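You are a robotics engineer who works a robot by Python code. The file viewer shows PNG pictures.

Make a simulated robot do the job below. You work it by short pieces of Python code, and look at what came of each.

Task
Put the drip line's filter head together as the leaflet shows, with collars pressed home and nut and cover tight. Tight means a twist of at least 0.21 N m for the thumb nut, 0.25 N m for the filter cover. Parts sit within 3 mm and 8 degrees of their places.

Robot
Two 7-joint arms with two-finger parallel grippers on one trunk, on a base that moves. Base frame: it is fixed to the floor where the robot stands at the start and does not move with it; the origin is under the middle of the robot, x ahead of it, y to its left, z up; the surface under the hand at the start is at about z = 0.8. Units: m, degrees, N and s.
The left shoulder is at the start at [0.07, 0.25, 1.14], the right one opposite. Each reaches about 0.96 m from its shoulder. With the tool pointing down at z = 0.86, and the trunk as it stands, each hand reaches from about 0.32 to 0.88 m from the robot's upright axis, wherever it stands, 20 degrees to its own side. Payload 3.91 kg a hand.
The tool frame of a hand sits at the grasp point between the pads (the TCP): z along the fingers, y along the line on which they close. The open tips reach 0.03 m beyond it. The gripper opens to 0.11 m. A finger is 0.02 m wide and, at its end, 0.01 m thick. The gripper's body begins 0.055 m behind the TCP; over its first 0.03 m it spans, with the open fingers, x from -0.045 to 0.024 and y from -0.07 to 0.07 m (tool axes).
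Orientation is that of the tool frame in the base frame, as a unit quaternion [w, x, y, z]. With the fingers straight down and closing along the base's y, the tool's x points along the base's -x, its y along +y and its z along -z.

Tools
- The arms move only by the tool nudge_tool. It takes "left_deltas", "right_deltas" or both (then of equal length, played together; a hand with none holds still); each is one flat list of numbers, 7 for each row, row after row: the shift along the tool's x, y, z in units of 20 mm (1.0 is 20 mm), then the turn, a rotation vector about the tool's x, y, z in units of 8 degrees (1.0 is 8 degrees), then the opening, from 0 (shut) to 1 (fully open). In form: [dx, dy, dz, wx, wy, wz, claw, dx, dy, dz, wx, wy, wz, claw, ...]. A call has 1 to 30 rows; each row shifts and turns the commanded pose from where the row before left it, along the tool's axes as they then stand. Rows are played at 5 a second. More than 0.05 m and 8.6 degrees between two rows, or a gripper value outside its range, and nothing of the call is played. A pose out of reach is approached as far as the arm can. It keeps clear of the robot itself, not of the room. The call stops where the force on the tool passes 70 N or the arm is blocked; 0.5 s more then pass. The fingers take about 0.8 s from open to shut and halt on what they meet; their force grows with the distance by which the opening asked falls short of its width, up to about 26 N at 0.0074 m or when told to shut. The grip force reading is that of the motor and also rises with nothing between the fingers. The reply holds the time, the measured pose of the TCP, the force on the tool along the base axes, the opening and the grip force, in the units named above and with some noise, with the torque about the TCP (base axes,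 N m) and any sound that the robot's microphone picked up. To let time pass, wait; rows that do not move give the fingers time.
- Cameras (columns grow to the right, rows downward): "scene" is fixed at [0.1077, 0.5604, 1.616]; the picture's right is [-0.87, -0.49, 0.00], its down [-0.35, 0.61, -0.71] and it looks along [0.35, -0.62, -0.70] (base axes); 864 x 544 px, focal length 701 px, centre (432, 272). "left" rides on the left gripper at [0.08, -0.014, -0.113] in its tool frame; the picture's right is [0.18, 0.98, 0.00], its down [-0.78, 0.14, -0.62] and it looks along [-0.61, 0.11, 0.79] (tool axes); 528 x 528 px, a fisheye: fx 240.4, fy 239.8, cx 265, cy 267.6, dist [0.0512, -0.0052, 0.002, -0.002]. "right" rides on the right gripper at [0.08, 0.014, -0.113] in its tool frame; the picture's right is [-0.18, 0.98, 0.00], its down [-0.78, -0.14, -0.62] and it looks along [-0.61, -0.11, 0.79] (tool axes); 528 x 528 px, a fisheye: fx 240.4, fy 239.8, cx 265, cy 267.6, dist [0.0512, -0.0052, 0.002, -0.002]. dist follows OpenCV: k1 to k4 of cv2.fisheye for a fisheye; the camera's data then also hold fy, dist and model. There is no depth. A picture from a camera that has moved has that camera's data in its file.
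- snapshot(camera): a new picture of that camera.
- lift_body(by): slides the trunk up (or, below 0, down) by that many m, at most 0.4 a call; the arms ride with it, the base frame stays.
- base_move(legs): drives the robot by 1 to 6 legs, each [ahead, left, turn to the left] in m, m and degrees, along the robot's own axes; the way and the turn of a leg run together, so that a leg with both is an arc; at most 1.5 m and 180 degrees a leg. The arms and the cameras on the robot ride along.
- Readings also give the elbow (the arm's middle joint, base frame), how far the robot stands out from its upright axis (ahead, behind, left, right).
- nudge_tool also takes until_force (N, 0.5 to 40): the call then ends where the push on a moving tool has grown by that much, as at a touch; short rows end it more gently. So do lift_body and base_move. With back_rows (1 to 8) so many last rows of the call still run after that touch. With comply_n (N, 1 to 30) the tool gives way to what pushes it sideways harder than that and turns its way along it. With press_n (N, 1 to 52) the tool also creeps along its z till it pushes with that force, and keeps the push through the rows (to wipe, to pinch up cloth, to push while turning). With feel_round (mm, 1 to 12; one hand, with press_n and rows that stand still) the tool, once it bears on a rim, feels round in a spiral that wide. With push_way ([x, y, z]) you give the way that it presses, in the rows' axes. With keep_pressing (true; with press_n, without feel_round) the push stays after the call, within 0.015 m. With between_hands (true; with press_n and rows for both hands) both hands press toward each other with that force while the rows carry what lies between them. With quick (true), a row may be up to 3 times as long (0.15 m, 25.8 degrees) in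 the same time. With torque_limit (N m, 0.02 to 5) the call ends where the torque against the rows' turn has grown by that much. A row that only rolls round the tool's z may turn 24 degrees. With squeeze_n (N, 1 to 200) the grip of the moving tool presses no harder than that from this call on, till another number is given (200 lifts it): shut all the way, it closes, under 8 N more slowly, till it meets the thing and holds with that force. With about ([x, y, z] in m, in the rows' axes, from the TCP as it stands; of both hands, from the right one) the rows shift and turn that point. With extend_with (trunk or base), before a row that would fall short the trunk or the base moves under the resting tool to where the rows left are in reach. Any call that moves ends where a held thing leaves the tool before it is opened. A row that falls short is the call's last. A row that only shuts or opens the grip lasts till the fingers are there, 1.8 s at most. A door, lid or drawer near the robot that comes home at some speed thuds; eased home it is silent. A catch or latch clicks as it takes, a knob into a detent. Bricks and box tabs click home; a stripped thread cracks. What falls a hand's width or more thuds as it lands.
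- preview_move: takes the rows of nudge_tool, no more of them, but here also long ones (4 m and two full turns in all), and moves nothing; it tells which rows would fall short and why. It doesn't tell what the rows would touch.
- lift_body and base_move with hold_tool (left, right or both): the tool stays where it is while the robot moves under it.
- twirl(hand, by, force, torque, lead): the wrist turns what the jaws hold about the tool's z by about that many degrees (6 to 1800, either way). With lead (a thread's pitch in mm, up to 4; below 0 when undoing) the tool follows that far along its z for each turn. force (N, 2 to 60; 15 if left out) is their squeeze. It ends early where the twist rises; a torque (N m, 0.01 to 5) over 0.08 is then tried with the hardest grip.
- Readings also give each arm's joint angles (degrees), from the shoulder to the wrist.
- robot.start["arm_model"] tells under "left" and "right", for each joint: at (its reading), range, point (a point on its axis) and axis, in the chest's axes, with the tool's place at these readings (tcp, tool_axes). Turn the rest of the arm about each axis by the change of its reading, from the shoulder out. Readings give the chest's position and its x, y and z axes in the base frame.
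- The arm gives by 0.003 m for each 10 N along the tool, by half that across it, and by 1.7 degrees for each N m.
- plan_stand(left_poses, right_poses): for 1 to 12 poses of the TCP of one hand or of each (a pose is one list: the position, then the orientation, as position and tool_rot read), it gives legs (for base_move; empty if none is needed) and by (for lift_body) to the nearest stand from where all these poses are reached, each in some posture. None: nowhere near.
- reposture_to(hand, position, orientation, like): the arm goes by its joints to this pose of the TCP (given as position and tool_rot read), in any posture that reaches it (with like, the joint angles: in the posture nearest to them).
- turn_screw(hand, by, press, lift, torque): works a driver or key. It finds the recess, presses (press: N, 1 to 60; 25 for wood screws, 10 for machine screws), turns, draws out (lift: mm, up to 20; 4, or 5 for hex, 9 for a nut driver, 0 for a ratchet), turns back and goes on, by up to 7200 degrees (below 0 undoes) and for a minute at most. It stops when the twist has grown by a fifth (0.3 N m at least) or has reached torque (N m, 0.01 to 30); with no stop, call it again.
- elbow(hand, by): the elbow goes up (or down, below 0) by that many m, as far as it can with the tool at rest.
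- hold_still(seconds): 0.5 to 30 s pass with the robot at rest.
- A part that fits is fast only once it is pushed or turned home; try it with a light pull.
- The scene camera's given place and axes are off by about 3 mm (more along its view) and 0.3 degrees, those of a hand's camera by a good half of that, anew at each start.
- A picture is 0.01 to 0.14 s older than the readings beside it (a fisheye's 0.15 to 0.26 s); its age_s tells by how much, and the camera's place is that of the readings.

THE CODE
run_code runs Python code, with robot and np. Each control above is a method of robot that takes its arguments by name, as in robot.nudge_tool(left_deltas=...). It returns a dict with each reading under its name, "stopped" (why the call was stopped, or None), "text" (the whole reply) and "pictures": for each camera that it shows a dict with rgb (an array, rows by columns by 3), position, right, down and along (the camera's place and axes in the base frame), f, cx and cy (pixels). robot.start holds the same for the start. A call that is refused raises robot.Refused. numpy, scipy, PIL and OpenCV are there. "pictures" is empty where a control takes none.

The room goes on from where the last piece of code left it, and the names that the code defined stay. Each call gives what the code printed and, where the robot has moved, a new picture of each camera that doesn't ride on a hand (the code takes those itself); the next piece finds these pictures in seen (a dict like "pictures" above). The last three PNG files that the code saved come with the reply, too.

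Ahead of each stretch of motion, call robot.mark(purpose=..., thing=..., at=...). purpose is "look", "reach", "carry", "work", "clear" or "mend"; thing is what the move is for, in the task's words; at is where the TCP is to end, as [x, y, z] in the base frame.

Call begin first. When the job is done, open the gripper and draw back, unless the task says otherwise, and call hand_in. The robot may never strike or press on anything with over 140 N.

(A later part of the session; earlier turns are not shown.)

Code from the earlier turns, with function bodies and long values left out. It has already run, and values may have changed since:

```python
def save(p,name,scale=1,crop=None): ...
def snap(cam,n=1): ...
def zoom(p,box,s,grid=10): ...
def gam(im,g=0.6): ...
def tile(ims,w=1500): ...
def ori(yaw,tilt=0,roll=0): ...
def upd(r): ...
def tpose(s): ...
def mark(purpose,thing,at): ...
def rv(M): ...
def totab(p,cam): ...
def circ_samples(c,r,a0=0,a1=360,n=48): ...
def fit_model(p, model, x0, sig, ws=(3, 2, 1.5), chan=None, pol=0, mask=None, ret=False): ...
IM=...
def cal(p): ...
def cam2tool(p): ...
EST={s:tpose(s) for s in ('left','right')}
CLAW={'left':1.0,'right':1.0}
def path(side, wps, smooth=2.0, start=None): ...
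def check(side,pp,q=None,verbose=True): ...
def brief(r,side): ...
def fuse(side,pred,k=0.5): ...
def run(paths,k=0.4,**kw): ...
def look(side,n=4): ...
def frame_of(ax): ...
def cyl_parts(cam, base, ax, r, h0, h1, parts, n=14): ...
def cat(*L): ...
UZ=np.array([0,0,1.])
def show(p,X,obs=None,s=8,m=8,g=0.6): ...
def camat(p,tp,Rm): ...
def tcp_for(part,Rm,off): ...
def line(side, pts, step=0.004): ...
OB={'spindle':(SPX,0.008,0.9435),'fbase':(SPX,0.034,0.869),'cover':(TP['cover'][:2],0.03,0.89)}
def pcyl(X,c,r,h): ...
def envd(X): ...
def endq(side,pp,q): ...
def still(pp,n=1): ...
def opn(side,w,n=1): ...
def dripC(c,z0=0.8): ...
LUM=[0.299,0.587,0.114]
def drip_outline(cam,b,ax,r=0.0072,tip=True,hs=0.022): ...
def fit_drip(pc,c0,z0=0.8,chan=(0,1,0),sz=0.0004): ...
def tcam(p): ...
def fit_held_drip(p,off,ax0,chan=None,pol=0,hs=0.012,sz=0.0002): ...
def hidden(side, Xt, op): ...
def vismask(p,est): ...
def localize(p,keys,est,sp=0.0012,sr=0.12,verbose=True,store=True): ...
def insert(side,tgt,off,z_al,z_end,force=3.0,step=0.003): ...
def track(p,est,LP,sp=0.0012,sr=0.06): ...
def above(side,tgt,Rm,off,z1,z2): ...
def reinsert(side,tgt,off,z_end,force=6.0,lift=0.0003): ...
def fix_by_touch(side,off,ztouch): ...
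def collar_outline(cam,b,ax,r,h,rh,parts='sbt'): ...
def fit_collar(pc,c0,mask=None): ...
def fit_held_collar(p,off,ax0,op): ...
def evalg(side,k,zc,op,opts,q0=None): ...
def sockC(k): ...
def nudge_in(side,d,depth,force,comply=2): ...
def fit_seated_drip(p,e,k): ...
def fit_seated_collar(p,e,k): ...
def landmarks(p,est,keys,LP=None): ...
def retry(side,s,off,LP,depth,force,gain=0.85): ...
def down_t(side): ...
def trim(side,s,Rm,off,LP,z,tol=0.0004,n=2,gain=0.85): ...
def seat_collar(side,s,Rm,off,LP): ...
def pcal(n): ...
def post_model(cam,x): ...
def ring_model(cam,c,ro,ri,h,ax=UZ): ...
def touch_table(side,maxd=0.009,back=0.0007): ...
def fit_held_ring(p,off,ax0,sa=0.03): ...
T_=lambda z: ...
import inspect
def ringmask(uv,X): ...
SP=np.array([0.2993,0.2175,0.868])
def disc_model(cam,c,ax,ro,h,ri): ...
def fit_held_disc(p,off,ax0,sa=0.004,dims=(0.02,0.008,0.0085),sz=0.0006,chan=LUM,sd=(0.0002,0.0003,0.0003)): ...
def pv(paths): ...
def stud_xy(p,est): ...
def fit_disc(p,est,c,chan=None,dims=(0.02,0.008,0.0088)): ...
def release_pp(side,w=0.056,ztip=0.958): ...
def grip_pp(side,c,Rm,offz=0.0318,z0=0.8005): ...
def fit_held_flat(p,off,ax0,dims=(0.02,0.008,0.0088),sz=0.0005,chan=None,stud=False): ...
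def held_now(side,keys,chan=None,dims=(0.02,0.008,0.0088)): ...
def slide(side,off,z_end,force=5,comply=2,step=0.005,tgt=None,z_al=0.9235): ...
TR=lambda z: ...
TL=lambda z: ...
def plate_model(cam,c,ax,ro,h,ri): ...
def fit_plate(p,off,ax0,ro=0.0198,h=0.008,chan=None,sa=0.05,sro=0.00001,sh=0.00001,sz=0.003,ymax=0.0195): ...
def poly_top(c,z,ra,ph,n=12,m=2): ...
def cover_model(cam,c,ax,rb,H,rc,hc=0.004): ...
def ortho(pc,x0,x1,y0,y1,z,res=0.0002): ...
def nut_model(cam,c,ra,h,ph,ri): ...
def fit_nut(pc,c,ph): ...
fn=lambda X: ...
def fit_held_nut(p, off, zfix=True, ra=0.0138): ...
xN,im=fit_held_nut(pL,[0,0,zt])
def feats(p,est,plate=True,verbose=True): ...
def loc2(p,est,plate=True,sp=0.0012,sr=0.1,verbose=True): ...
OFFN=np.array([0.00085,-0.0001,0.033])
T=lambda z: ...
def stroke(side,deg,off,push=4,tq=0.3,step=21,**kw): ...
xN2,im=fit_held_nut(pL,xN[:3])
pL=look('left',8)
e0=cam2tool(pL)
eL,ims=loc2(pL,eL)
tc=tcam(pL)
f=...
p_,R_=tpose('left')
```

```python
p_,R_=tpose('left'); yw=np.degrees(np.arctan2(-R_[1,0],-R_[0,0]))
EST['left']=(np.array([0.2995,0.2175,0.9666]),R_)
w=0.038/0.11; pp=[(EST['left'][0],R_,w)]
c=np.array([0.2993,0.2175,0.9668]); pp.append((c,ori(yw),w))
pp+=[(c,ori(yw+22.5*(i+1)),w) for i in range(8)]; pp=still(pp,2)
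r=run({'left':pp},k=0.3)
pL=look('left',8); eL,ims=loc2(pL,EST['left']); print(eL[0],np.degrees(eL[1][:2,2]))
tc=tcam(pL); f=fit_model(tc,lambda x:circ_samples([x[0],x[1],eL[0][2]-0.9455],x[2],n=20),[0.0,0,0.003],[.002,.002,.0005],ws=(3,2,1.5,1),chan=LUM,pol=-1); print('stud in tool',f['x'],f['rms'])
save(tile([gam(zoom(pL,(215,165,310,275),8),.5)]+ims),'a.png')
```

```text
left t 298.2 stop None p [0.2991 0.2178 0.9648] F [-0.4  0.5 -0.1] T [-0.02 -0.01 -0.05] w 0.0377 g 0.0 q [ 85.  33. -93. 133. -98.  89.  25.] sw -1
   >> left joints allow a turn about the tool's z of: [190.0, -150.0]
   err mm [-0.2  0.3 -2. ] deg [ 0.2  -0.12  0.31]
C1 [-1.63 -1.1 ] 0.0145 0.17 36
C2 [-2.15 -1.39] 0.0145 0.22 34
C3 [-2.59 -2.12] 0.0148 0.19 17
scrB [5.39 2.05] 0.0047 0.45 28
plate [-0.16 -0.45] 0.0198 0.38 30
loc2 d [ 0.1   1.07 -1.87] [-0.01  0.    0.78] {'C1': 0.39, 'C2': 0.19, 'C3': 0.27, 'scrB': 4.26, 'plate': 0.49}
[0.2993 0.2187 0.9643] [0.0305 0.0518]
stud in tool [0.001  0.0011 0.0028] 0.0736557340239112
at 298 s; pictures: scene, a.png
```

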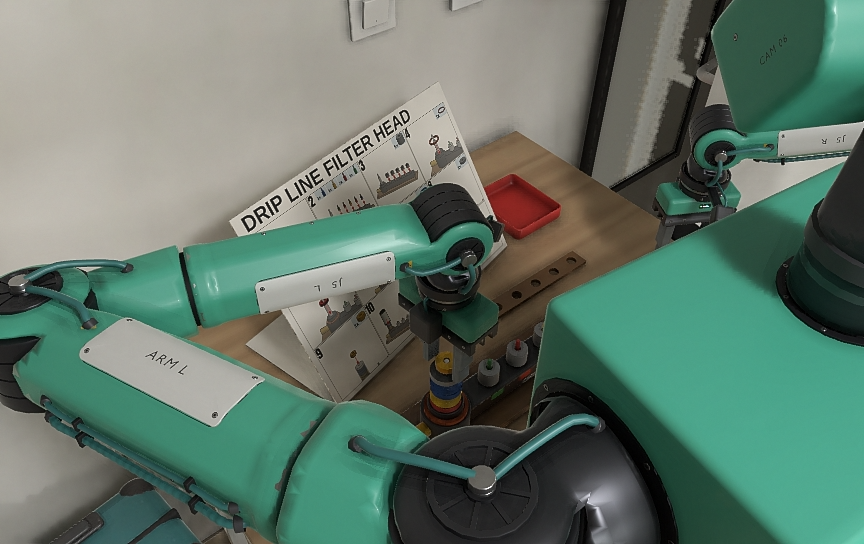

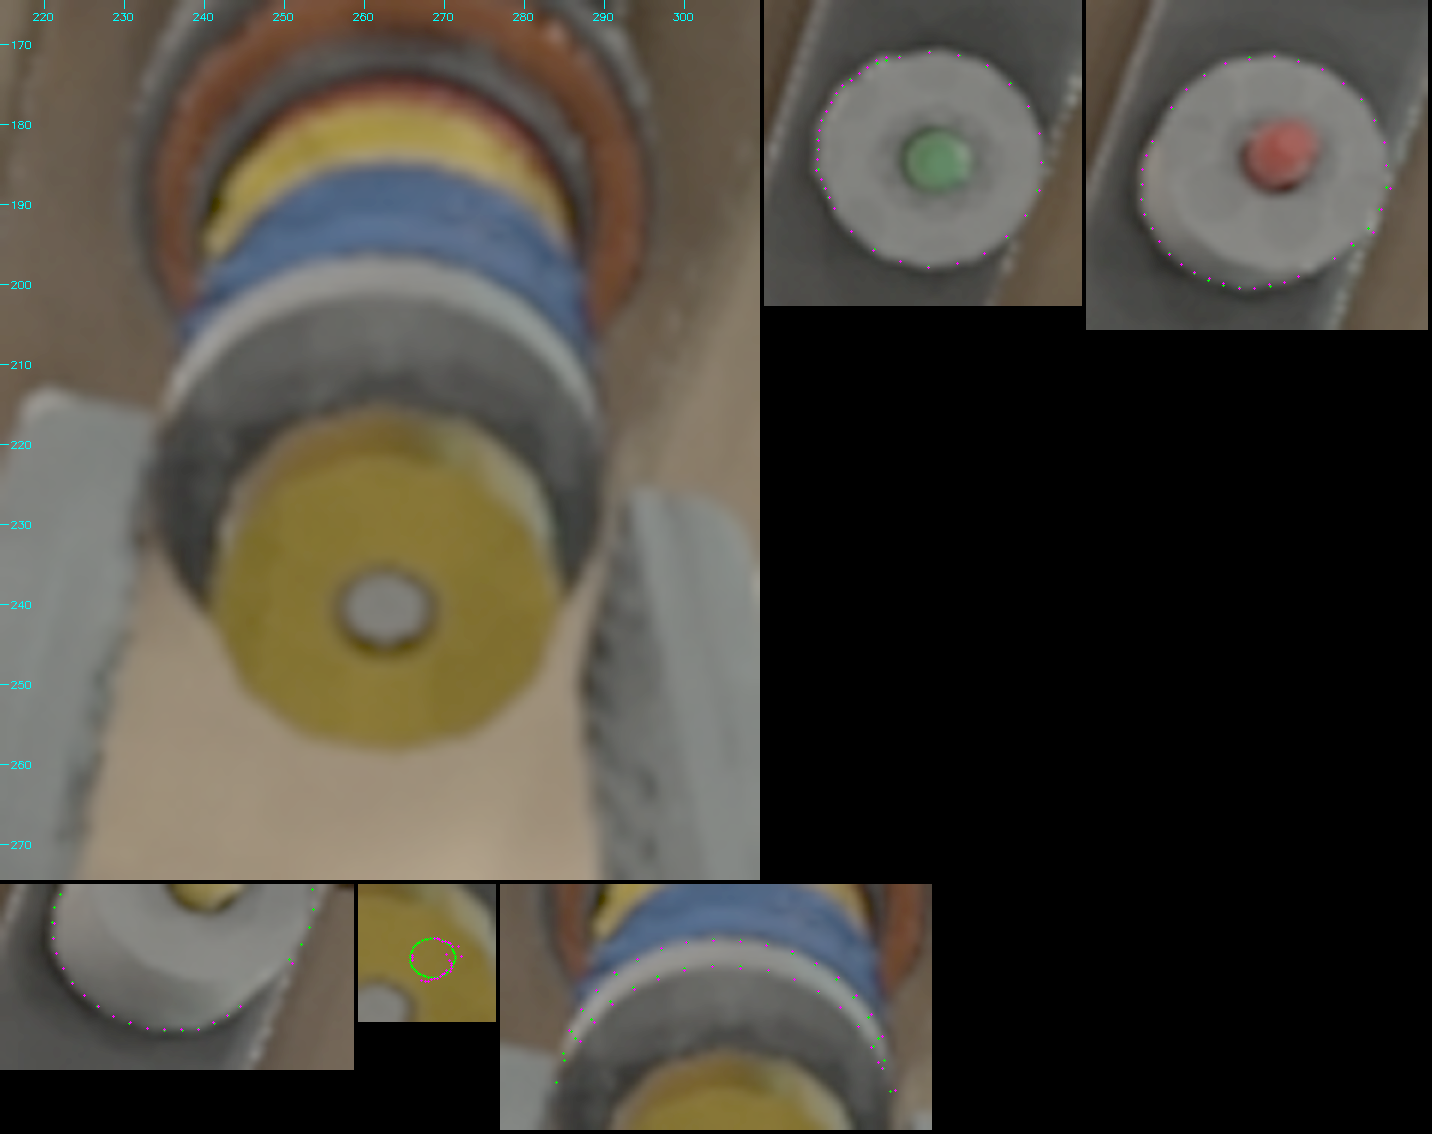

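```python
src=inspect.getsource(feats).replace("for k in ('h1','h2','scrA','scrB'):","for k in [k for k in ('h1','h2','scrA','scrB') if k not in SKIP]:").replace("for k in ('C1','C2','C3'):","for k in [k for k in ('C1','C2','C3') if k not in SKIP]:")
exec(src); SKIP={'scrA','scrB'}
eL,ims=loc2(pL,cam2tool(pL),sr=0.2); eL,ims=loc2(pL,eL,sr=0.2); print(eL[0],np.degrees(eL[1][:2,2]),tpose('left')[0], eL[1].T@(np.array([0.2993,0.2175,0.9455])-eL[0]))
for zt in (0.0188,0.0198,0.0208):
    f=fit_model(tc,lambda x:circ_samples([x[0],x[1],zt],x[2],n=20),[0.0,0,0.003],[.002,.002,.0005],ws=(3,2,1.5,1),chan=LUM,pol=-1); print('stud in tool',zt,f['x'],f['rms'])
```

```text
C1 [-0.05  0.93] 0.0145 0.17 35
C2 [-0.27  1.02] 0.0144 0.23 33
plate [0.53 0.92] 0.0198 0.31 31
loc2 d [-0.44 -0.93  0.13] [-0.02 -0.09  0.25] {'C1': 0.04, 'C2': 0.04, 'plate': 0.2}
C1 [-0.02 -0.04] 0.0145 0.17 35
C2 [-0.01  0.03] 0.0144 0.23 33
plate [0.16 0.04] 0.0198 0.31 31
loc2 d [-0.13 -0.01  0.02] [ 0.   -0.05  0.03] {'C1': 0.06, 'C2': 0.03, 'plate': 0.1}
[0.2995 0.2184 0.9651] [0.2723 0.1996] [0.2991 0.2178 0.9648] [0.001  0.0004 0.0196]
stud in tool 0.0188 [0.0011 0.0011 0.0028] 0.07674419674383914
stud in tool 0.0198 [0.0005 0.0012 0.0028] 0.07601691998074601
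stud in tool 0.0208 [-0.0001  0.0013  0.0028] 0.07716560537671036
at 298 s; pictures: none, as the robot has not moved
```

```python
r=upd(robot.nudge_tool(left_deltas=[0.0006/0.02,0.0009/0.02,-0.001/0.02,0,0,0,0.034/0.11])); CLAW['left']=0.034/0.11; brief(r,'left')
r=upd(robot.twirl(hand='left',by=1800,force=15,torque=0.28,lead=1.25)); brief(r,'left'); fuse('left',None); CLAW['left']=r['left_gripper_width']/0.11
print(r['text'])
pL=look('left',8); save(gam(zoom(pL,(215,165,310,275),8),.5),'a.png')
```

```text
left t 298.9 stop None p [0.3    0.2189 0.9679] F [ 0.4  0.1 -0.6] T [-0.01  0.01  0.  ] w 0.034 g 0.1 q [ 85.  33. -93. 133. -97.  89.  25.] sw 0
   >> left joints allow a turn about the tool's z of: [190.0, -150.0]
left t 365.5 stop None p [0.298  0.2199 0.9627] F [ 0.   0.  -0.3] T [-0.01 -0.01  0.01] w 0.0422 g 0.0 q [  77.   33.  -86.  133. -100.   95. -146.] sw -8
   >> fingers rolled: 1250.0
   >> strokes: 8
time_s: 365.5
left_position: [0.3573, 0.0974, 0.9627]
left_tool_rot: [-0.001, 0.735, 0.678, 0.002]
left_wrist_force: [0.0, 0.0, -0.3]
left_mean force: [-0.1, 0.06, -0.28]
left_ft_torque: [-0.01, -0.01, 0.01]
left_gripper_width: 0.0422
left_finger_force: 0.0
left_joint angles: [77.0, 33.0, -86.0, 132.9, -100.2, 95.3, -146.3]
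left_elbow: [0.569, 0.4004, 1.125]
right_position: [0.1763, -0.3428, 0.8798]
right_tool_rot: [-0.002, 0.431, 0.902, 0.002]
right_wrist_force: [1.2, 0.5, -0.7]
right_mean force: [-0.05, 0.07, -0.28]
right_ft_torque: [0.01, 0.03, -0.01]
right_gripper_width: 0.0543
right_finger_force: 25.9
right_joint angles: [79.5, 77.7, -100.4, 123.2, -103.4, 74.1, -110.6]
right_elbow: [-0.1678, -0.4373, 1.1792]
trunk travel left (down, up): [-0.635, 0.305]
robot x, y, heading: [-0.0038, 0.2041, -29.4]
stands out: [0.486, 0.29, 0.519, 0.713]
chest position: [-0.0054, 0.2027, 1.1995]
chest axes: [[0.8733, -0.4871, -0.003], [0.4871, 0.8733, 0.0011], [0.0021, -0.0024, 1.0]]
stops so far: 1
fingers rolled: 1250.0
strokes: 8
at 366 s; pictures: scene, a.png
```

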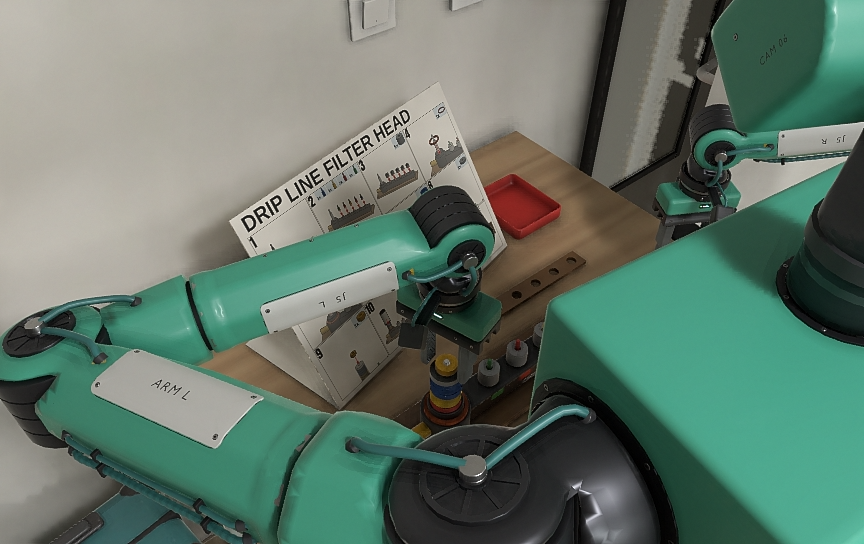

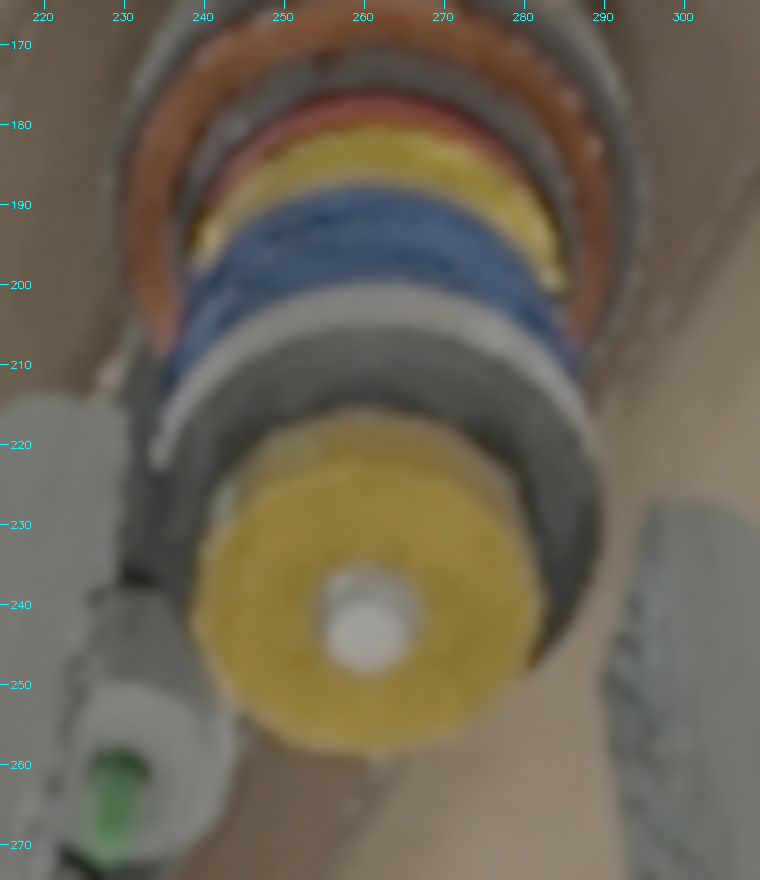

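```python
SKIP={'C1','C2','C3','h1','h2'}
eL,ims=loc2(pL,cam2tool(pL),sr=0.3); eL,ims=loc2(pL,eL,sr=0.3); print(eL[0],np.degrees(eL[1][:2,2]),tpose('left')[0])
tc=tcam(pL); zt=eL[0][2]-0.9455
f=fit_model(tc,lambda x:circ_samples([x[0],x[1],zt],x[2],a0=60,a1=300,n=20),[0.0,0,0.003],[.002,.002,.0005],ws=(3,2,1.5,1),chan=LUM,pol=-1); print('stud in tool',zt,f['x'],f['rms']); sx=f['x']
def nutz(p,sx,z0):
    tc=tcam(p); best=[]
    for ph in (0,0.13,0.26,0.39):
        m=lambda x:poly_top([sx[0],x[3]],x[0],x[1],x[2])
        g=fit_model(tc,m,[z0,0.0136,ph,sx[1]],[.003,.0003,.3,.0005],ws=(3,2,1.5),chan=(0.5,0.5,-1),pol=-1,mask=lambda uv,X:1.0*(X[:,0]<0.003)); best.append((g['rms'],g,m))
    _,g,m=min(best,key=lambda a:a[0]); print('nut top z(tool)',g['x'].round(4),round(g['rms'],2)); return g['x'],show(tc,m(g['x'])[0],g['obs'],12)
x,im=nutz(pL,sx,zt+0.003); print('stud stands out',x[0]-zt); save(im,'a.png')
```

```text
scrA [-0.16 -0.48] 0.0042 0.05 48
scrB [-0.5  -0.44] 0.0042 0.05 48
loc2 d [ 0.38  0.38 -0.92] [ 0.01 -0.03  0.02] {'scrA': 0.05, 'scrB': 0.05}
scrA [ 0.05 -0.01] 0.0042 0.05 48
scrB [-0.05  0.01] 0.0041 0.05 48
loc2 d [ 0.05  0.02 -0.22] [-0.01  0.    0.01] {'scrA': 0.01, 'scrB': 0.01}
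[0.2993 0.2184 0.9628] [0.0387 0.0772] [0.298  0.2199 0.9627]
stud in tool 0.01726846899739265 [-0.001  -0.0001  0.0031] 0.081988533057047
nut top z(tool) [ 0.022   0.014   0.2013 -0.0001] 0.09
stud stands out 0.004731150436255192
at 366 s; pictures: a.png
```

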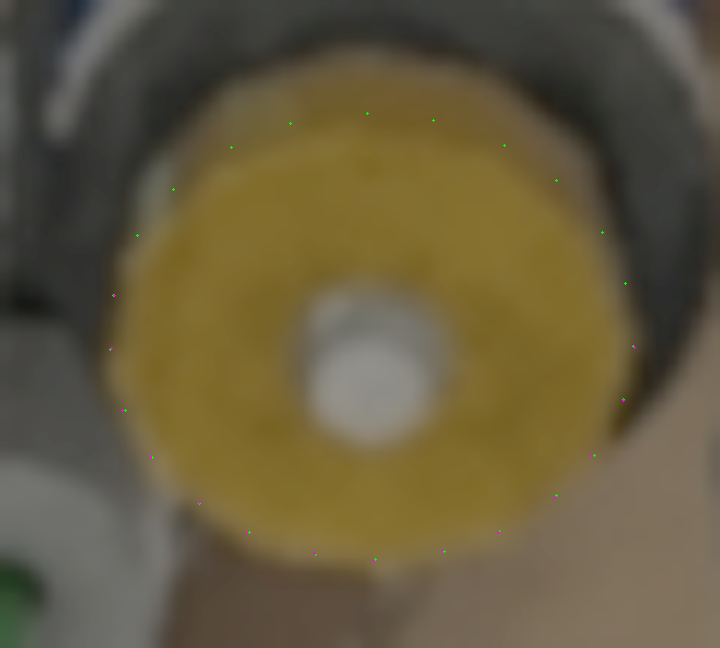

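```python
r=upd(robot.twirl(hand='left',by=720,force=15,torque=0.28,lead=1.25)); brief(r,'left'); fuse('left',None); CLAW['left']=r['left_gripper_width']/0.11
print({k:v for k,v in r.items() if k not in ('text','pictures') and not k.startswith(('left_','right_'))})
pL=look('left',8); save(gam(zoom(pL,(215,165,310,275),8),.5),'a.png')
```

```text
left t 411.4 stop the twist at the wrist rose to the torque asked for p [0.2981 0.2184 0.9615] F [-0.5 -0.3  0.7] T [0.02 0.02 0.01] w 0.0427 g 0.1 q [  64.   31.  -73.  133. -105.  107.   35.] sw -20
   >> fingers rolled: 416.0
   >> strokes: 5
   >> stopped: the twist at the wrist rose to the torque asked for
{'stopped': 'the twist at the wrist rose to the torque asked for', 'time_s': 411.4, 'trunk travel left (down, up)': [-0.635, 0.305], 'robot x, y, heading': [-0.0038, 0.2041, -29.4], 'stands out': [0.484, 0.29, 0.512, 0.713], 'chest position': [-0.0054, 0.2027, 1.1995], 'chest axes': [[0.8733, -0.4871, -0.003], [0.4871, 0.8733, 0.0011], [0.0021, -0.0024, 1.0]], 'stops so far': 1, 'fingers rolled': 416.0, 'strokes': 5}
at 411 s; pictures: scene, a.png
```

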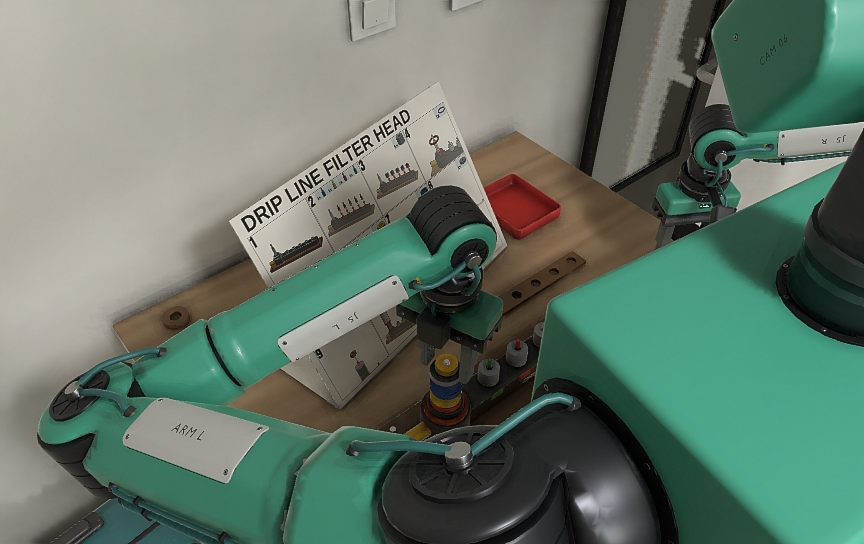

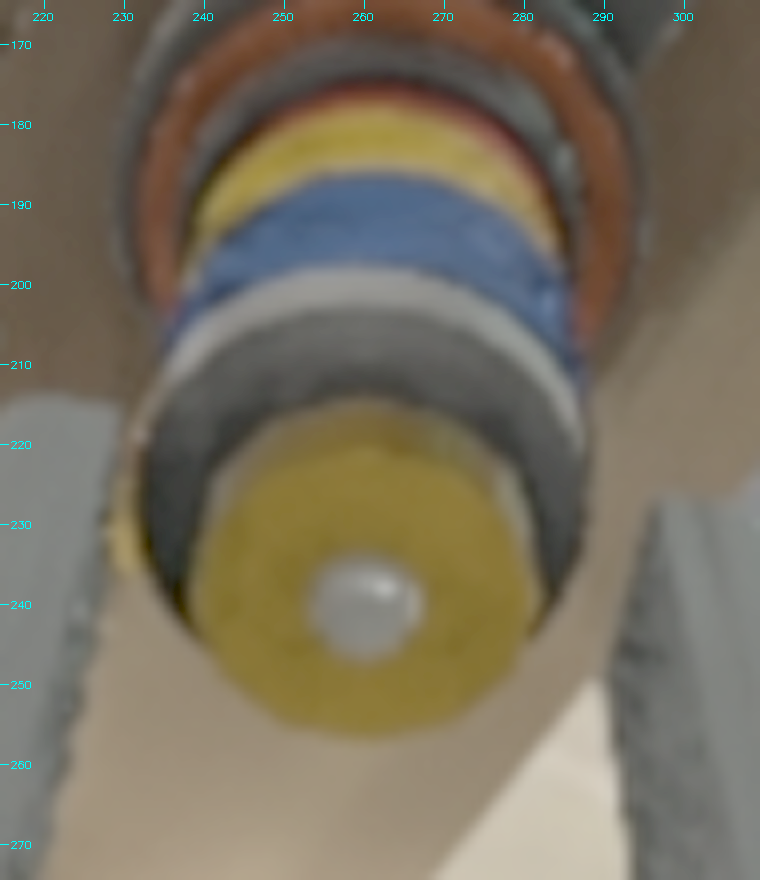

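```python
SKIP={'scrA','scrB'}
eL,ims=loc2(pL,cam2tool(pL),sr=0.3); eL,ims=loc2(pL,eL,sr=0.3); print(eL[0],np.degrees(eL[1][:2,2]),tpose('left')[0],eL[1].T@(np.array([0.2993,0.2175,0.9455])-eL[0]))
sx=eL[1].T@(np.array([0.2993,0.2175,0.9455])-eL[0])
x,im=nutz(pL,sx,sx[2]+0.003); print('nut top z',eL[0][2]-x[0])
pc=camat(pL,*eL); cam=pc['position']
X=np.vstack([poly_top(SP,0.943,0.0136,0)[0],cyl_parts(cam,np.array([*SP[:2],0.921]),UZ,0.0198,0,0.008,'bnt',18)[0],circ_samples([*SP[:2],0.9455],0.003,n=12)[0]])
ps=seen['scene']
save(tile([show(pc,X,None,10),gam(zoom(ps,(415,340,480,430),9),.6)]),'a.png')
```

```text
C1 [-1.21  0.71] 0.0144 0.15 36
C2 [-1.29  0.77] 0.0144 0.13 32
C3 [-1.42  0.64] 0.0145 0.14 24
plate [-0.5   0.72] 0.0198 0.38 34
loc2 d [ 0.39 -0.8   0.05] [ 0.04 -0.34  0.14] {'C1': 0.06, 'C2': 0.07, 'C3': 0.04, 'plate': 0.13}
C1 [-0.02 -0.01] 0.0144 0.15 36
C2 [0.03 0.09] 0.0145 0.13 32
C3 [ 0.04 -0.05] 0.0145 0.15 23
plate [ 0.08 -0.03] 0.0198 0.36 34
loc2 d [-0.04 -0.12  0.17] [ 0.06 -0.06 -0.03] {'C1': 0.04, 'C2': 0.09, 'C3': 0.05, 'plate': 0.05}
[0.2979 0.2174 0.9627] [0.3116 0.6123] [0.2981 0.2184 0.9615] [ 0.0005 -0.0012  0.0172]
nut top z(tool) [ 0.0205  0.0132  0.2772 -0.0006] 0.08
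nut top z 0.9422251003061424
at 411 s; pictures: a.png
```

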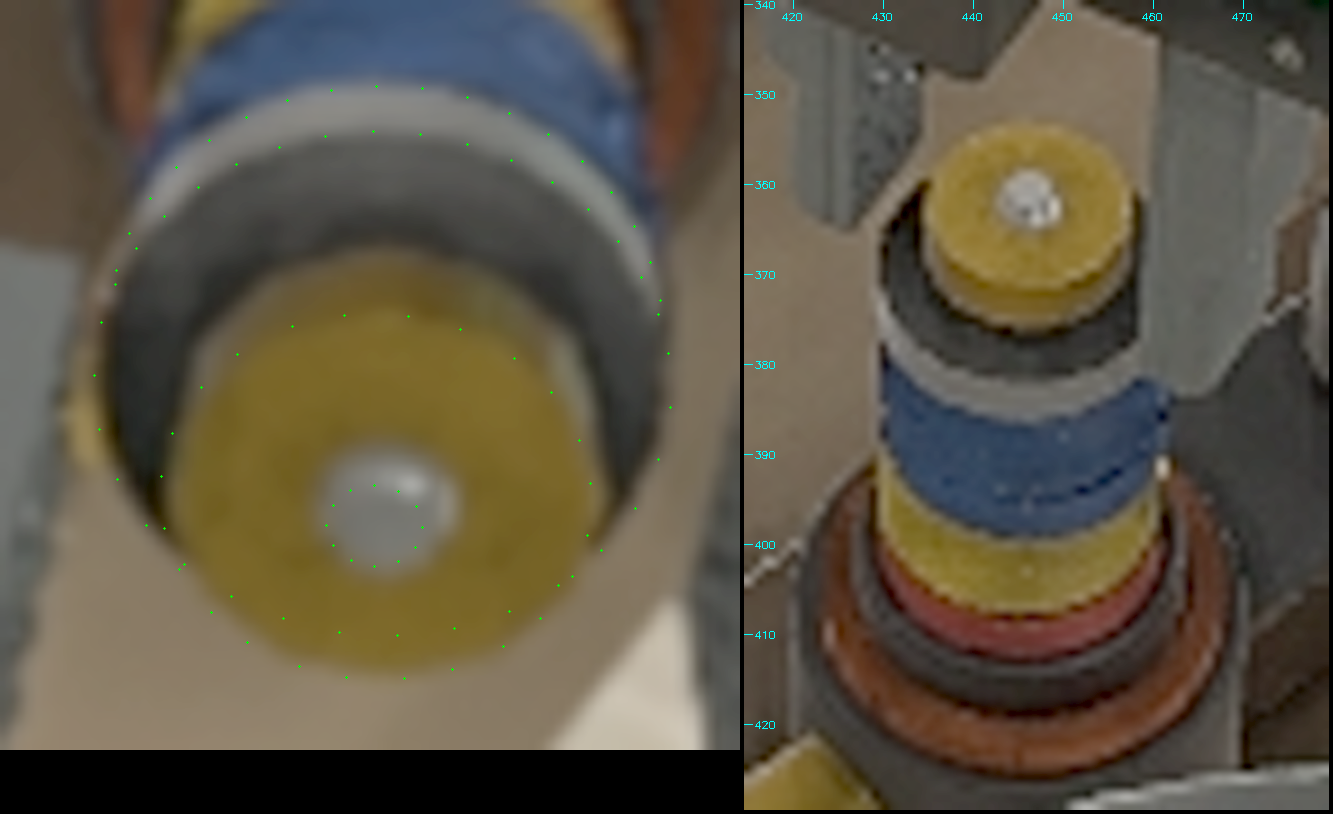

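```python
OB['nut']=(SP[:2].copy(),0.0145,0.943)
pR=look('right',8); pCov2=pR; eR=localize(pR,['scrC','h3','h4','h5','h6'],cam2tool(pR)); print(eR[0],tpose('right')[0],np.degrees(eR[1][:2,2]))
def cov_model(cam,c,ax,rf,rt,H,rc):
    return cat(cyl_parts(cam,c,ax,rf,0,0,'b',20),cyl_parts(cam,c,ax,rt,0.008,0.05,'s',8),cyl_parts(cam,c,ax,rc,H-0.004,H,'b',16))
def fit_held_cover(p,off,ax0,dims=(0.029,0.0275,0.0975,0.0275),sa=0.01,sz=0.0005,sd=(0.0005,0.0005,0.002,0.0003),chan=LUM):
    tc=tcam(p); cam=tc['position']; u,v=frame_of(ax0)
    def ax_(x): a=ax0+x[3]*u+x[4]*v; return a/np.linalg.norm(a)
    m=lambda x:cov_model(cam,off+x[0]*u+x[1]*v+x[2]*ax0,ax_(x),*x[5:9])
    f=fit_model(tc,m,np.r_[np.zeros(5),dims],[.002,.002,sz,sa,sa,*sd],ws=(3,2,1.5),chan=chan); x=f['x']
    b=off+x[0]*u+x[1]*v+x[2]*ax0; print('cover',b.round(5),'axis',ax_(x).round(4),x[5:].round(4),round(f['rms'],2),f['n']); return b,ax_(x),x[5:],show(tc,m(x)[0],f['obs'],8)
AXC=eR[1].T@UZ; o0=AXC*(0.8005-eR[0][2])
OFFC,_,dC,im=fit_held_cover(pR,o0,AXC,sa=0.0001); save(im,'a.png')
```

```text
loc d [-0.52 -0.07 -0.13] [-0.06  0.03 -0.02] {'scrC': 0.04, 'h3': 0.16, 'h4': 0.15, 'h5': 0.05, 'h6': 0.19}
[ 0.2888 -0.2561  0.8802] [ 0.2883 -0.256   0.8798] [-0.2147  0.1549]
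cover [-0.0009 -0.0002  0.0798] axis [ 0.0046  0.0005 -1.    ] [0.0284 0.0273 0.0984 0.0271] 0.22 38
at 411 s; pictures: a.png
```

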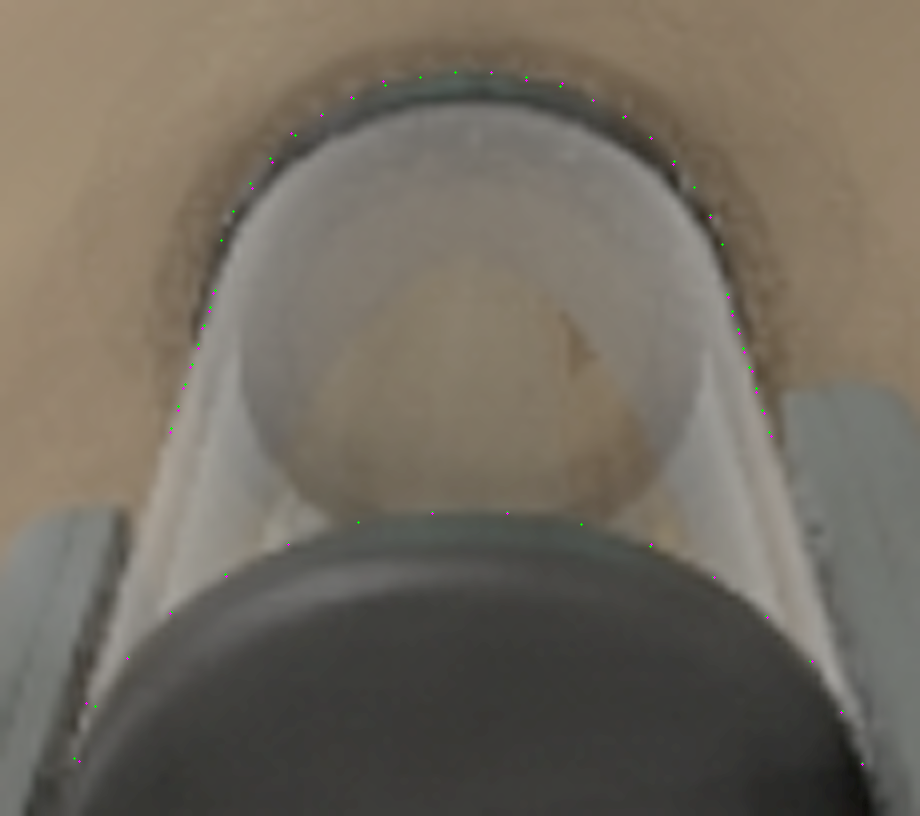

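```python
EST['right']=eR; EST['left']=(eL[0],tpose('left')[1]); p0,R0=EST['left']
ywL=np.degrees(np.arctan2(-R0[1,0],-R0[0,0])); print(ywL)
ppL=still(path('left',[(p0+[0,0,0.012],None,None,0.012),((p0[0],p0[1],0.995),None,None,0.02),((0.325,0.33,1.0),ori(ywL-30),None,0.035),((0.375,0.52,0.99),ori(25),0.06,0.035)],2.0),1); cL=check('left',ppL)
OFFC=np.array([-0.0007,-0.0002,0.0798])
Rp=ori(75); TC=lambda z:tcp_for([*SP[:2],z],Rp,OFFC); e=eR
ppR=still(path('right',[(e[0]+[0,0,0.03],None,None,0.015),((0.292,-0.235,0.985),ori(-18),None,0.03),((0.30,-0.10,1.025),ori(10),None,0.035),((0.305,0.14,1.045),ori(60),None,0.038),(TC(0.962),Rp,None,0.028),(TC(0.950),Rp,None,0.008)],2.0),2)
cR=check('right',[(a,b,0.055/0.11) for a,b,_ in ppR]); print([np.round(a+b@OFFC,3).tolist() for a,b,_ in ppR])
print([round(float(np.linalg.norm(ppL[min(i,len(ppL)-1)][0]-ppR[min(i,len(ppR)-1)][0])),2) for i in range(max(len(ppL),len(ppR)))])
ok=pv({'left':ppL,'right':ppR})
```

```text
110.68485142253287
left 18 rows; ikerr 0.0002 {'hand-spindle': (0.016, 0), 'hand-fbase': (0.068, 0), 'hand-spindle2': (0.02, 0), 'hand-stack': (0.007, 0), 'hand-nut': (0.006, 0)} q [  61.   83.  -63.  129.  -94.   91. -101.] sw -2
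right 25 rows; ikerr 0.0002 {'arm-door': (0.073, 13), 'hand-spindle': (0.06, 22), 'hand-stack': (0.072, 24), 'hand-nut': (0.059, 22)} q [  93.    7.  -89.  115.  -87.   90. -155.] sw 1
[[0.289, -0.256, 0.804], [0.289, -0.256, 0.815], [0.289, -0.255, 0.832], [0.29, -0.249, 0.855], [0.292, -0.241, 0.882], [0.293, -0.225, 0.904], [0.295, -0.198, 0.916], [0.297, -0.166, 0.926], [0.299, -0.134, 0.935], [0.3, -0.101, 0.943], [0.301, -0.069, 0.948], [0.302, -0.037, 0.95], [0.303, -0.005, 0.953], [0.303, 0.027, 0.956], [0.304, 0.059, 0.958], [0.305, 0.091, 0.961], [0.305, 0.123, 0.964], [0.304, 0.152, 0.964], [0.302, 0.18, 0.964], [0.3, 0.204, 0.962], [0.299, 0.216, 0.957], [0.299, 0.218, 0.952], [0.299, 0.218, 0.95], [0.299, 0.218, 0.95], [0.299, 0.218, 0.95]]
[0.48, 0.48, 0.48, 0.49, 0.51, 0.51, 0.51, 0.5, 0.5, 0.49, 0.48, 0.47, 0.46, 0.45, 0.45, 0.43, 0.41, 0.38, 0.35, 0.33, 0.32, 0.32, 0.32, 0.32, 0.32]
every row is in reach
at 411 s; pictures: scene
```

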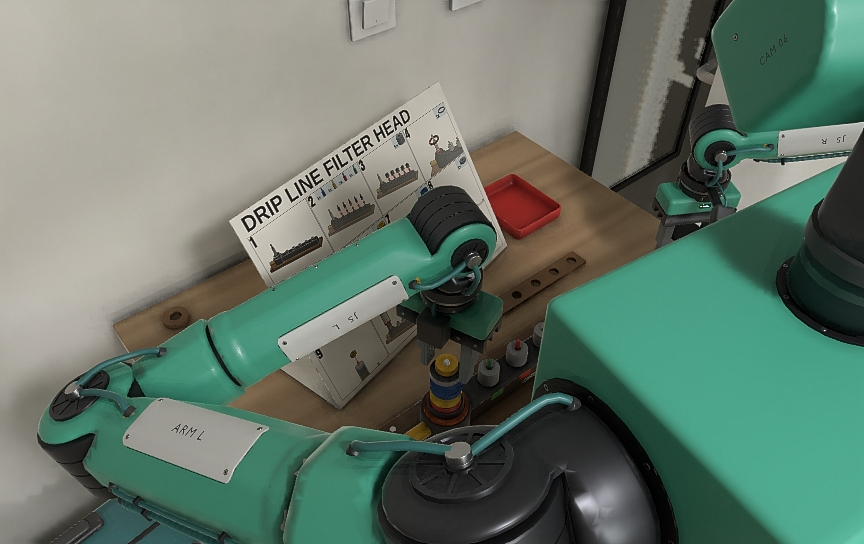

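```python
ppR=still(path('right',[(e[0]+[0,0,0.03],None,None,0.015),((0.292,-0.235,0.985),ori(-18),None,0.03),((0.30,-0.10,1.025),ori(10),None,0.035),((0.305,0.14,1.045),ori(60),None,0.038),(TC(0.963),Rp,None,0.028),(TC(0.953),Rp,None,0.008),(TC(0.934),Rp,None,0.01)],2.0),2)
print(len(ppR),[np.round(a+b@OFFC,3).tolist() for a,b,_ in ppR][-9:]); assert pv({'left':ppL,'right':ppR})
mark('carry','filter cover',TC(0.865))
r=run({'left':ppL,'right':ppR})
pR=look('right',8); SKIP={'scrA','scrB'}
eR,ims=loc2(pR,EST['right'],plate=False,sr=0.15); eR,ims=loc2(pR,eR,plate=False,sr=0.15)
b,ax,d,im=fit_held_cover(pR,OFFC,AXC,dims=dC,sa=0.005,sd=(0.0005,0.0001,0.0002,0.0001)); print(eR[0]+eR[1]@b-SP,np.degrees((eR[1]@ax)[:2]))
save(im,'a.png'); save(gam(pR['rgb'],.6),'b.png',2)
```

```text
26 [[0.303, 0.168, 0.964], [0.301, 0.195, 0.964], [0.3, 0.213, 0.96], [0.299, 0.218, 0.953], [0.299, 0.218, 0.944], [0.299, 0.218, 0.937], [0.299, 0.218, 0.934], [0.299, 0.218, 0.934], [0.299, 0.218, 0.934]]
every row is in reach
left t 417.5 stop None p [0.3776 0.5206 0.9876] F [-0.7 -0.2 -0.6] T [-0.02  0.   -0.01] w 0.0597 g 0.0 q [  72.   84.  -75.  130.  -94.   89. -101.] sw 0
   >> left joints allow a turn about the tool's z of: [70.0, -270.0]
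   >> right joints allow a turn about the tool's z of: [350.0, -10.0]
   err mm [ 2.6  0.6 -2.4] deg [-0.23 -0.35 -0.16]
right t 417.5 stop None p [0.2979 0.2171 1.0131] F [ 0.8 -0.8 -0.7] T [-0.01 -0.   -0.05] w 0.0543 g 25.5 q [  91.    7.  -91.  116.  -89.   89. -154.] sw 1
   >> left joints allow a turn about the tool's z of: [70.0, -270.0]
   >> right joints allow a turn about the tool's z of: [350.0, -10.0]
   err mm [-1.   0.3 -0.7] deg [ 0.01 -0.16  0.07]
C1 [0.35 0.35] 0.0143 0.23 36
C2 [0.25 0.42] 0.0143 0.16 36
C3 [0.19 0.54] 0.0143 0.13 36
h1 [0.47 0.19] 0.0081 0.15 48
h2 [0.32 0.43] 0.0082 0.11 48
loc2 d [-0.22 -0.31  0.21] [-0.03  0.07  0.05] {'C1': 0.04, 'C2': 0.02, 'C3': 0.06, 'h1': 0.16, 'h2': 0.07}
C1 [ 0.04 -0.02] 0.0143 0.23 36
C2 [-0.03 -0.01] 0.0143 0.16 36
C3 [-0.04  0.06] 0.0143 0.12 36
h1 [ 0.18 -0.15] 0.0081 0.15 48
h2 [0.08 0.06] 0.0082 0.11 48
loc2 d [0.06 0.03 0.06] [-0.01  0.04  0.02] {'C1': 0.02, 'C2': 0.03, 'C3': 0.04, 'h1': 0.12, 'h2': 0.08}
cover [-0.0007 -0.0003  0.08  ] axis [ 0.0015  0.0017 -1.    ] [0.0286 0.0273 0.0984 0.027 ] 0.38 40
[-0.0006 -0.0002  0.0658] [-0.0672 -0.0273]
at 417 s; pictures: scene, a.png, b.png
```

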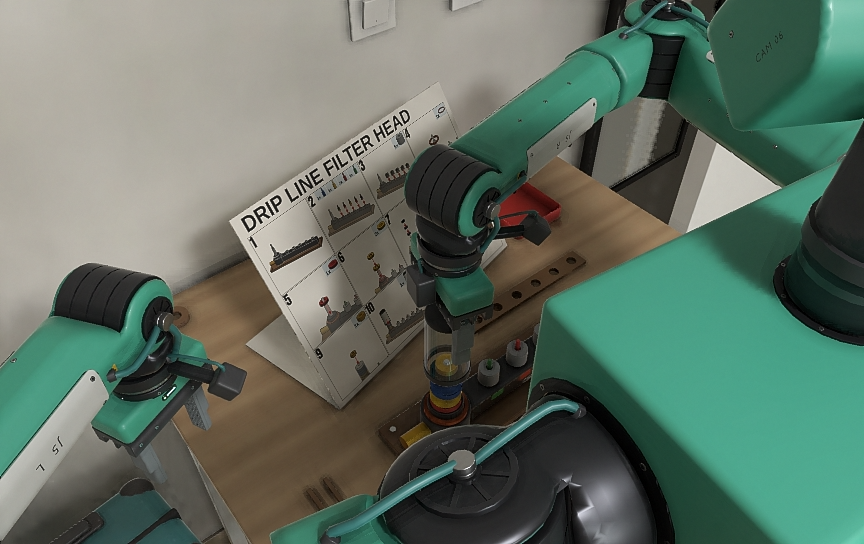

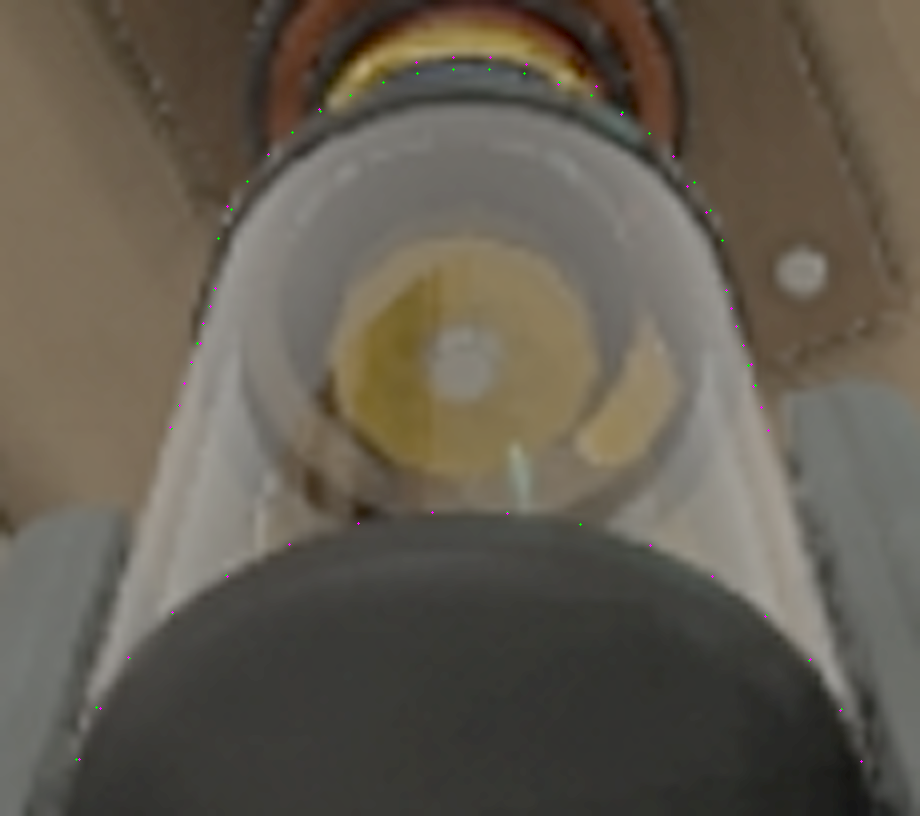

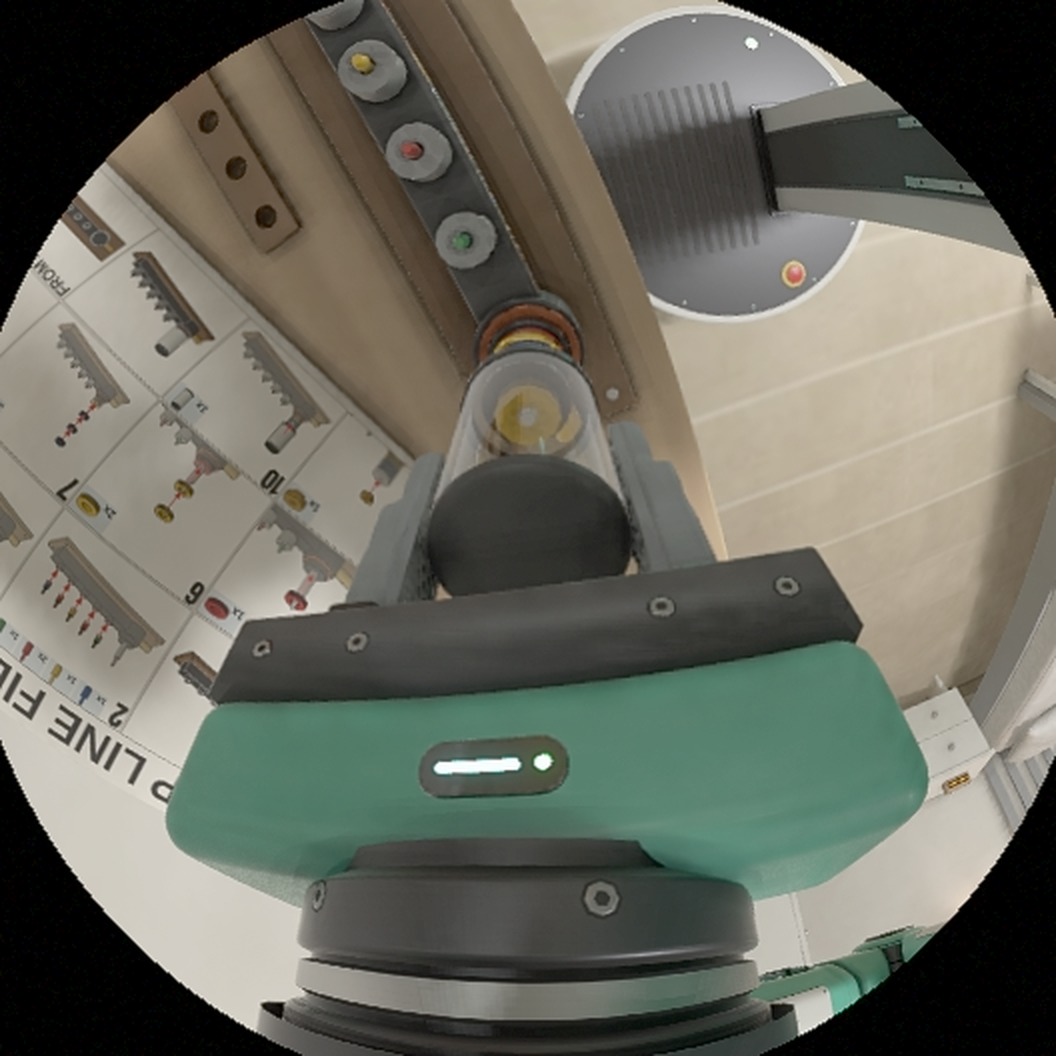

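```python
EST['right']=eR; OFFC=np.array([-0.0007,-0.00025,0.0798]); Rm=eR[1]; T=lambda z:tcp_for([0.2993,0.2175,z],Rm,OFFC)
pp=still(path('right',[(T(0.925),None,None,0.009),(T(0.882),None,None,0.014),(T(0.8725),None,None,0.007)],1.0),2)
r=run({'right':pp},k=0.2)
pR=look('right',8)
eR,ims=loc2(pR,EST['right'],plate=False,sr=0.1); EST['right']=eR; print(eR[0]+eR[1]@OFFC-SP,np.degrees((eR[1]@AXC)[:2]))
save(tile([gam(zoom(pR,(210,135,320,240),7),.5),gam(zoom(totab(snap('scene',4),'scene') if False else snap('scene',4),(410,335,485,440),7),.6)]),'a.png')
```

```text
right t 419.7 stop None p [0.2976 0.2173 0.9517] F [ 0.4  0.4 -0.7] T [ 0.01  0.06 -0.04] w 0.0543 g 25.0 q [  87.    6.  -97.  115.  -96.   85. -154.] sw 1
   >> right joints allow a turn about the tool's z of: [330.0, -10.0]
   err mm [-1.4  0.4 -0.6] deg [ 0.04 -0.21 -0.02]
C1 [0.98 0.59] 0.0143 0.11 36
C2 [0.86 0.66] 0.0143 0.15 36
C3 [0.86 0.51] 0.0144 0.12 20
h1 [1.05 0.52] 0.0082 0.12 48
h2 [0.96 0.58] 0.0083 0.14 48
loc2 d [-0.89 -0.62 -0.16] [-0.01  0.02  0.02] {'C1': 0.09, 'C2': 0.1, 'C3': 0.05, 'h1': 0.05, 'h2': 0.05}
[-0.0011 -0.0005  0.0042] [-0.0715 -0.2174]
at 420 s; pictures: scene, a.png
```

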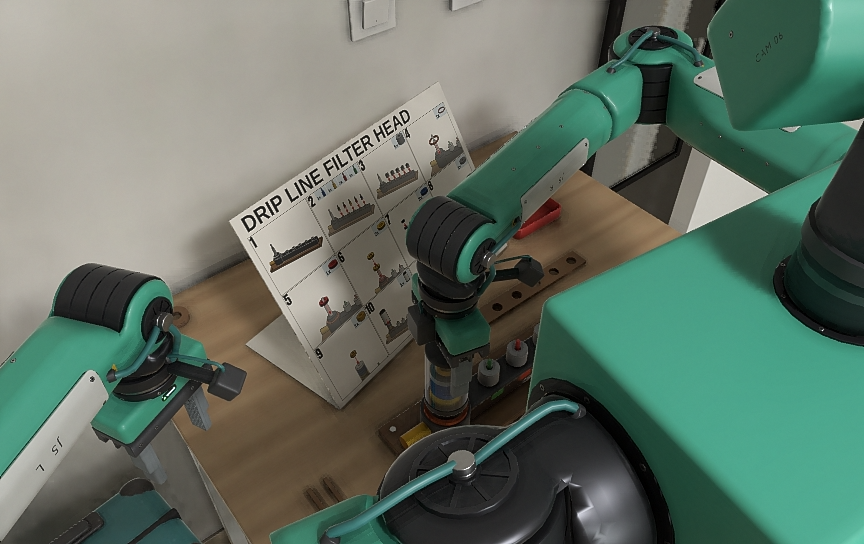

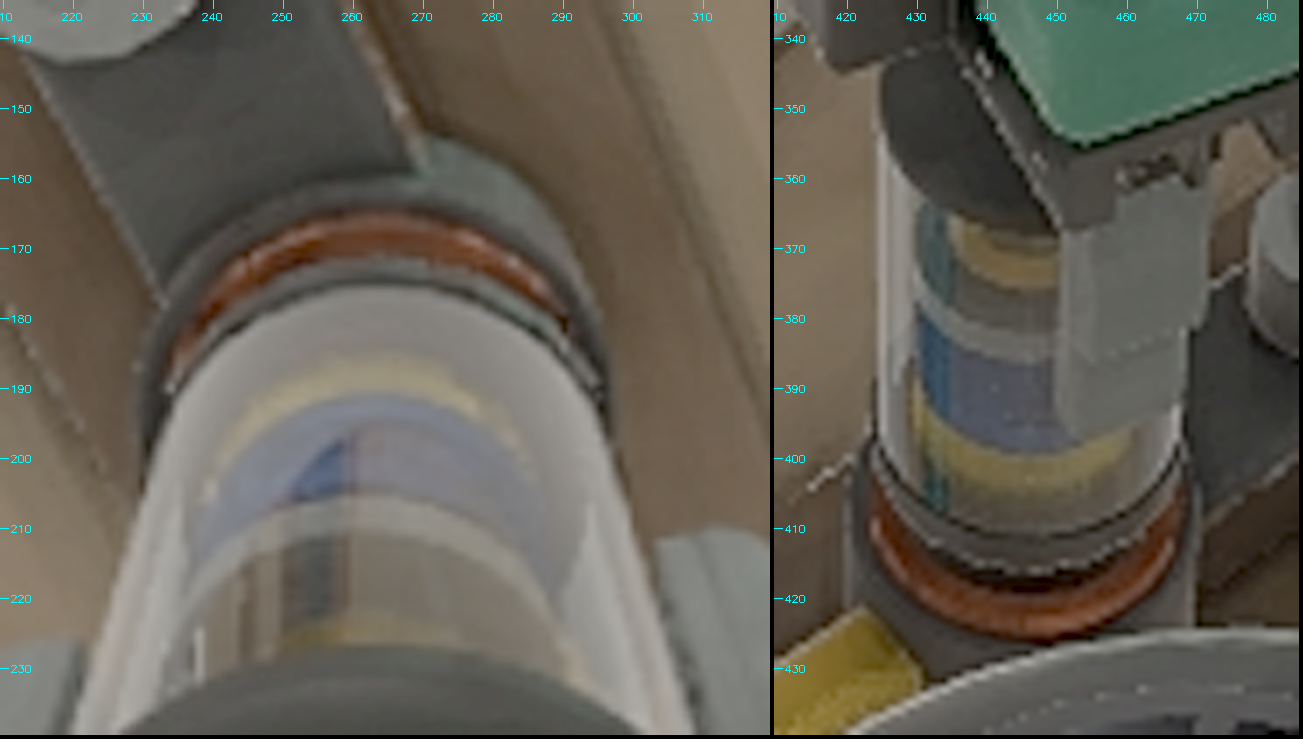

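```python
Rm=eR[1]; T=lambda z:tcp_for([0.2993,0.2175,z],Rm,OFFC)
pp=line('right',[T(0.8712),T(0.8702),T(0.867)],0.0025); EST_=EST['right']; EST['right']=(pp[-1][0],Rm); pp+=line('right',[T(0.855)],0.003); EST['right']=EST_
r=run({'right':pp},until_force=4.0,comply_n=2); print('part',EST['right'][0]+EST['right'][1]@OFFC)
pR=look('right',8)
eR,ims=loc2(pR,EST['right'],plate=False,sr=0.1); EST['right']=eR; print(eR[0]+eR[1]@OFFC-SP,np.degrees((eR[1]@AXC)[:2]))
save(tile([gam(zoom(pR,(210,135,320,240),7),.5),gam(zoom(snap('scene',4),(410,335,485,440),7),.6)]),'a.png')
```

```text
right t 421.4 stop stopped in row 6 (right hand): the force on the tool changed by as much as was asked; the commanded pose now lies on the row's line, as far along as the tool got p [0.2986 0.2171 0.9469] F [-1.1 -0.2 -0.3] T [-0.09  0.06  0.01] w 0.0543 g 26.0 q [  86.    6.  -97.  115.  -97.   85. -154.] sw 1
   >> right joints allow a turn about the tool's z of: [330.0, -10.0]
   >> stopped in row 6 (right hand): the force on the tool changed by as much as was asked; the commanded pose now lies on the row's line, as far along as the tool got
part [0.299  0.2176 0.8671]
C1 [-0.16  0.39] 0.0144 0.2 36
C2 [-0.18  0.24] 0.0144 0.13 36
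C3 [-0.2   0.09] 0.0144 0.17 19
h1 [0.4  0.31] 0.0082 0.1 48
h2 [0.37 0.34] 0.0082 0.07 48
loc2 d [ 0.38 -0.39 -0.65] [-0.02  0.04 -0.02] {'C1': 0.04, 'C2': 0.02, 'C3': 0.06, 'h1': 0.2, 'h2': 0.24}
[-0.     -0.0003 -0.0015] [ 0.0279 -0.145 ]
at 421 s; pictures: scene, a.png
```

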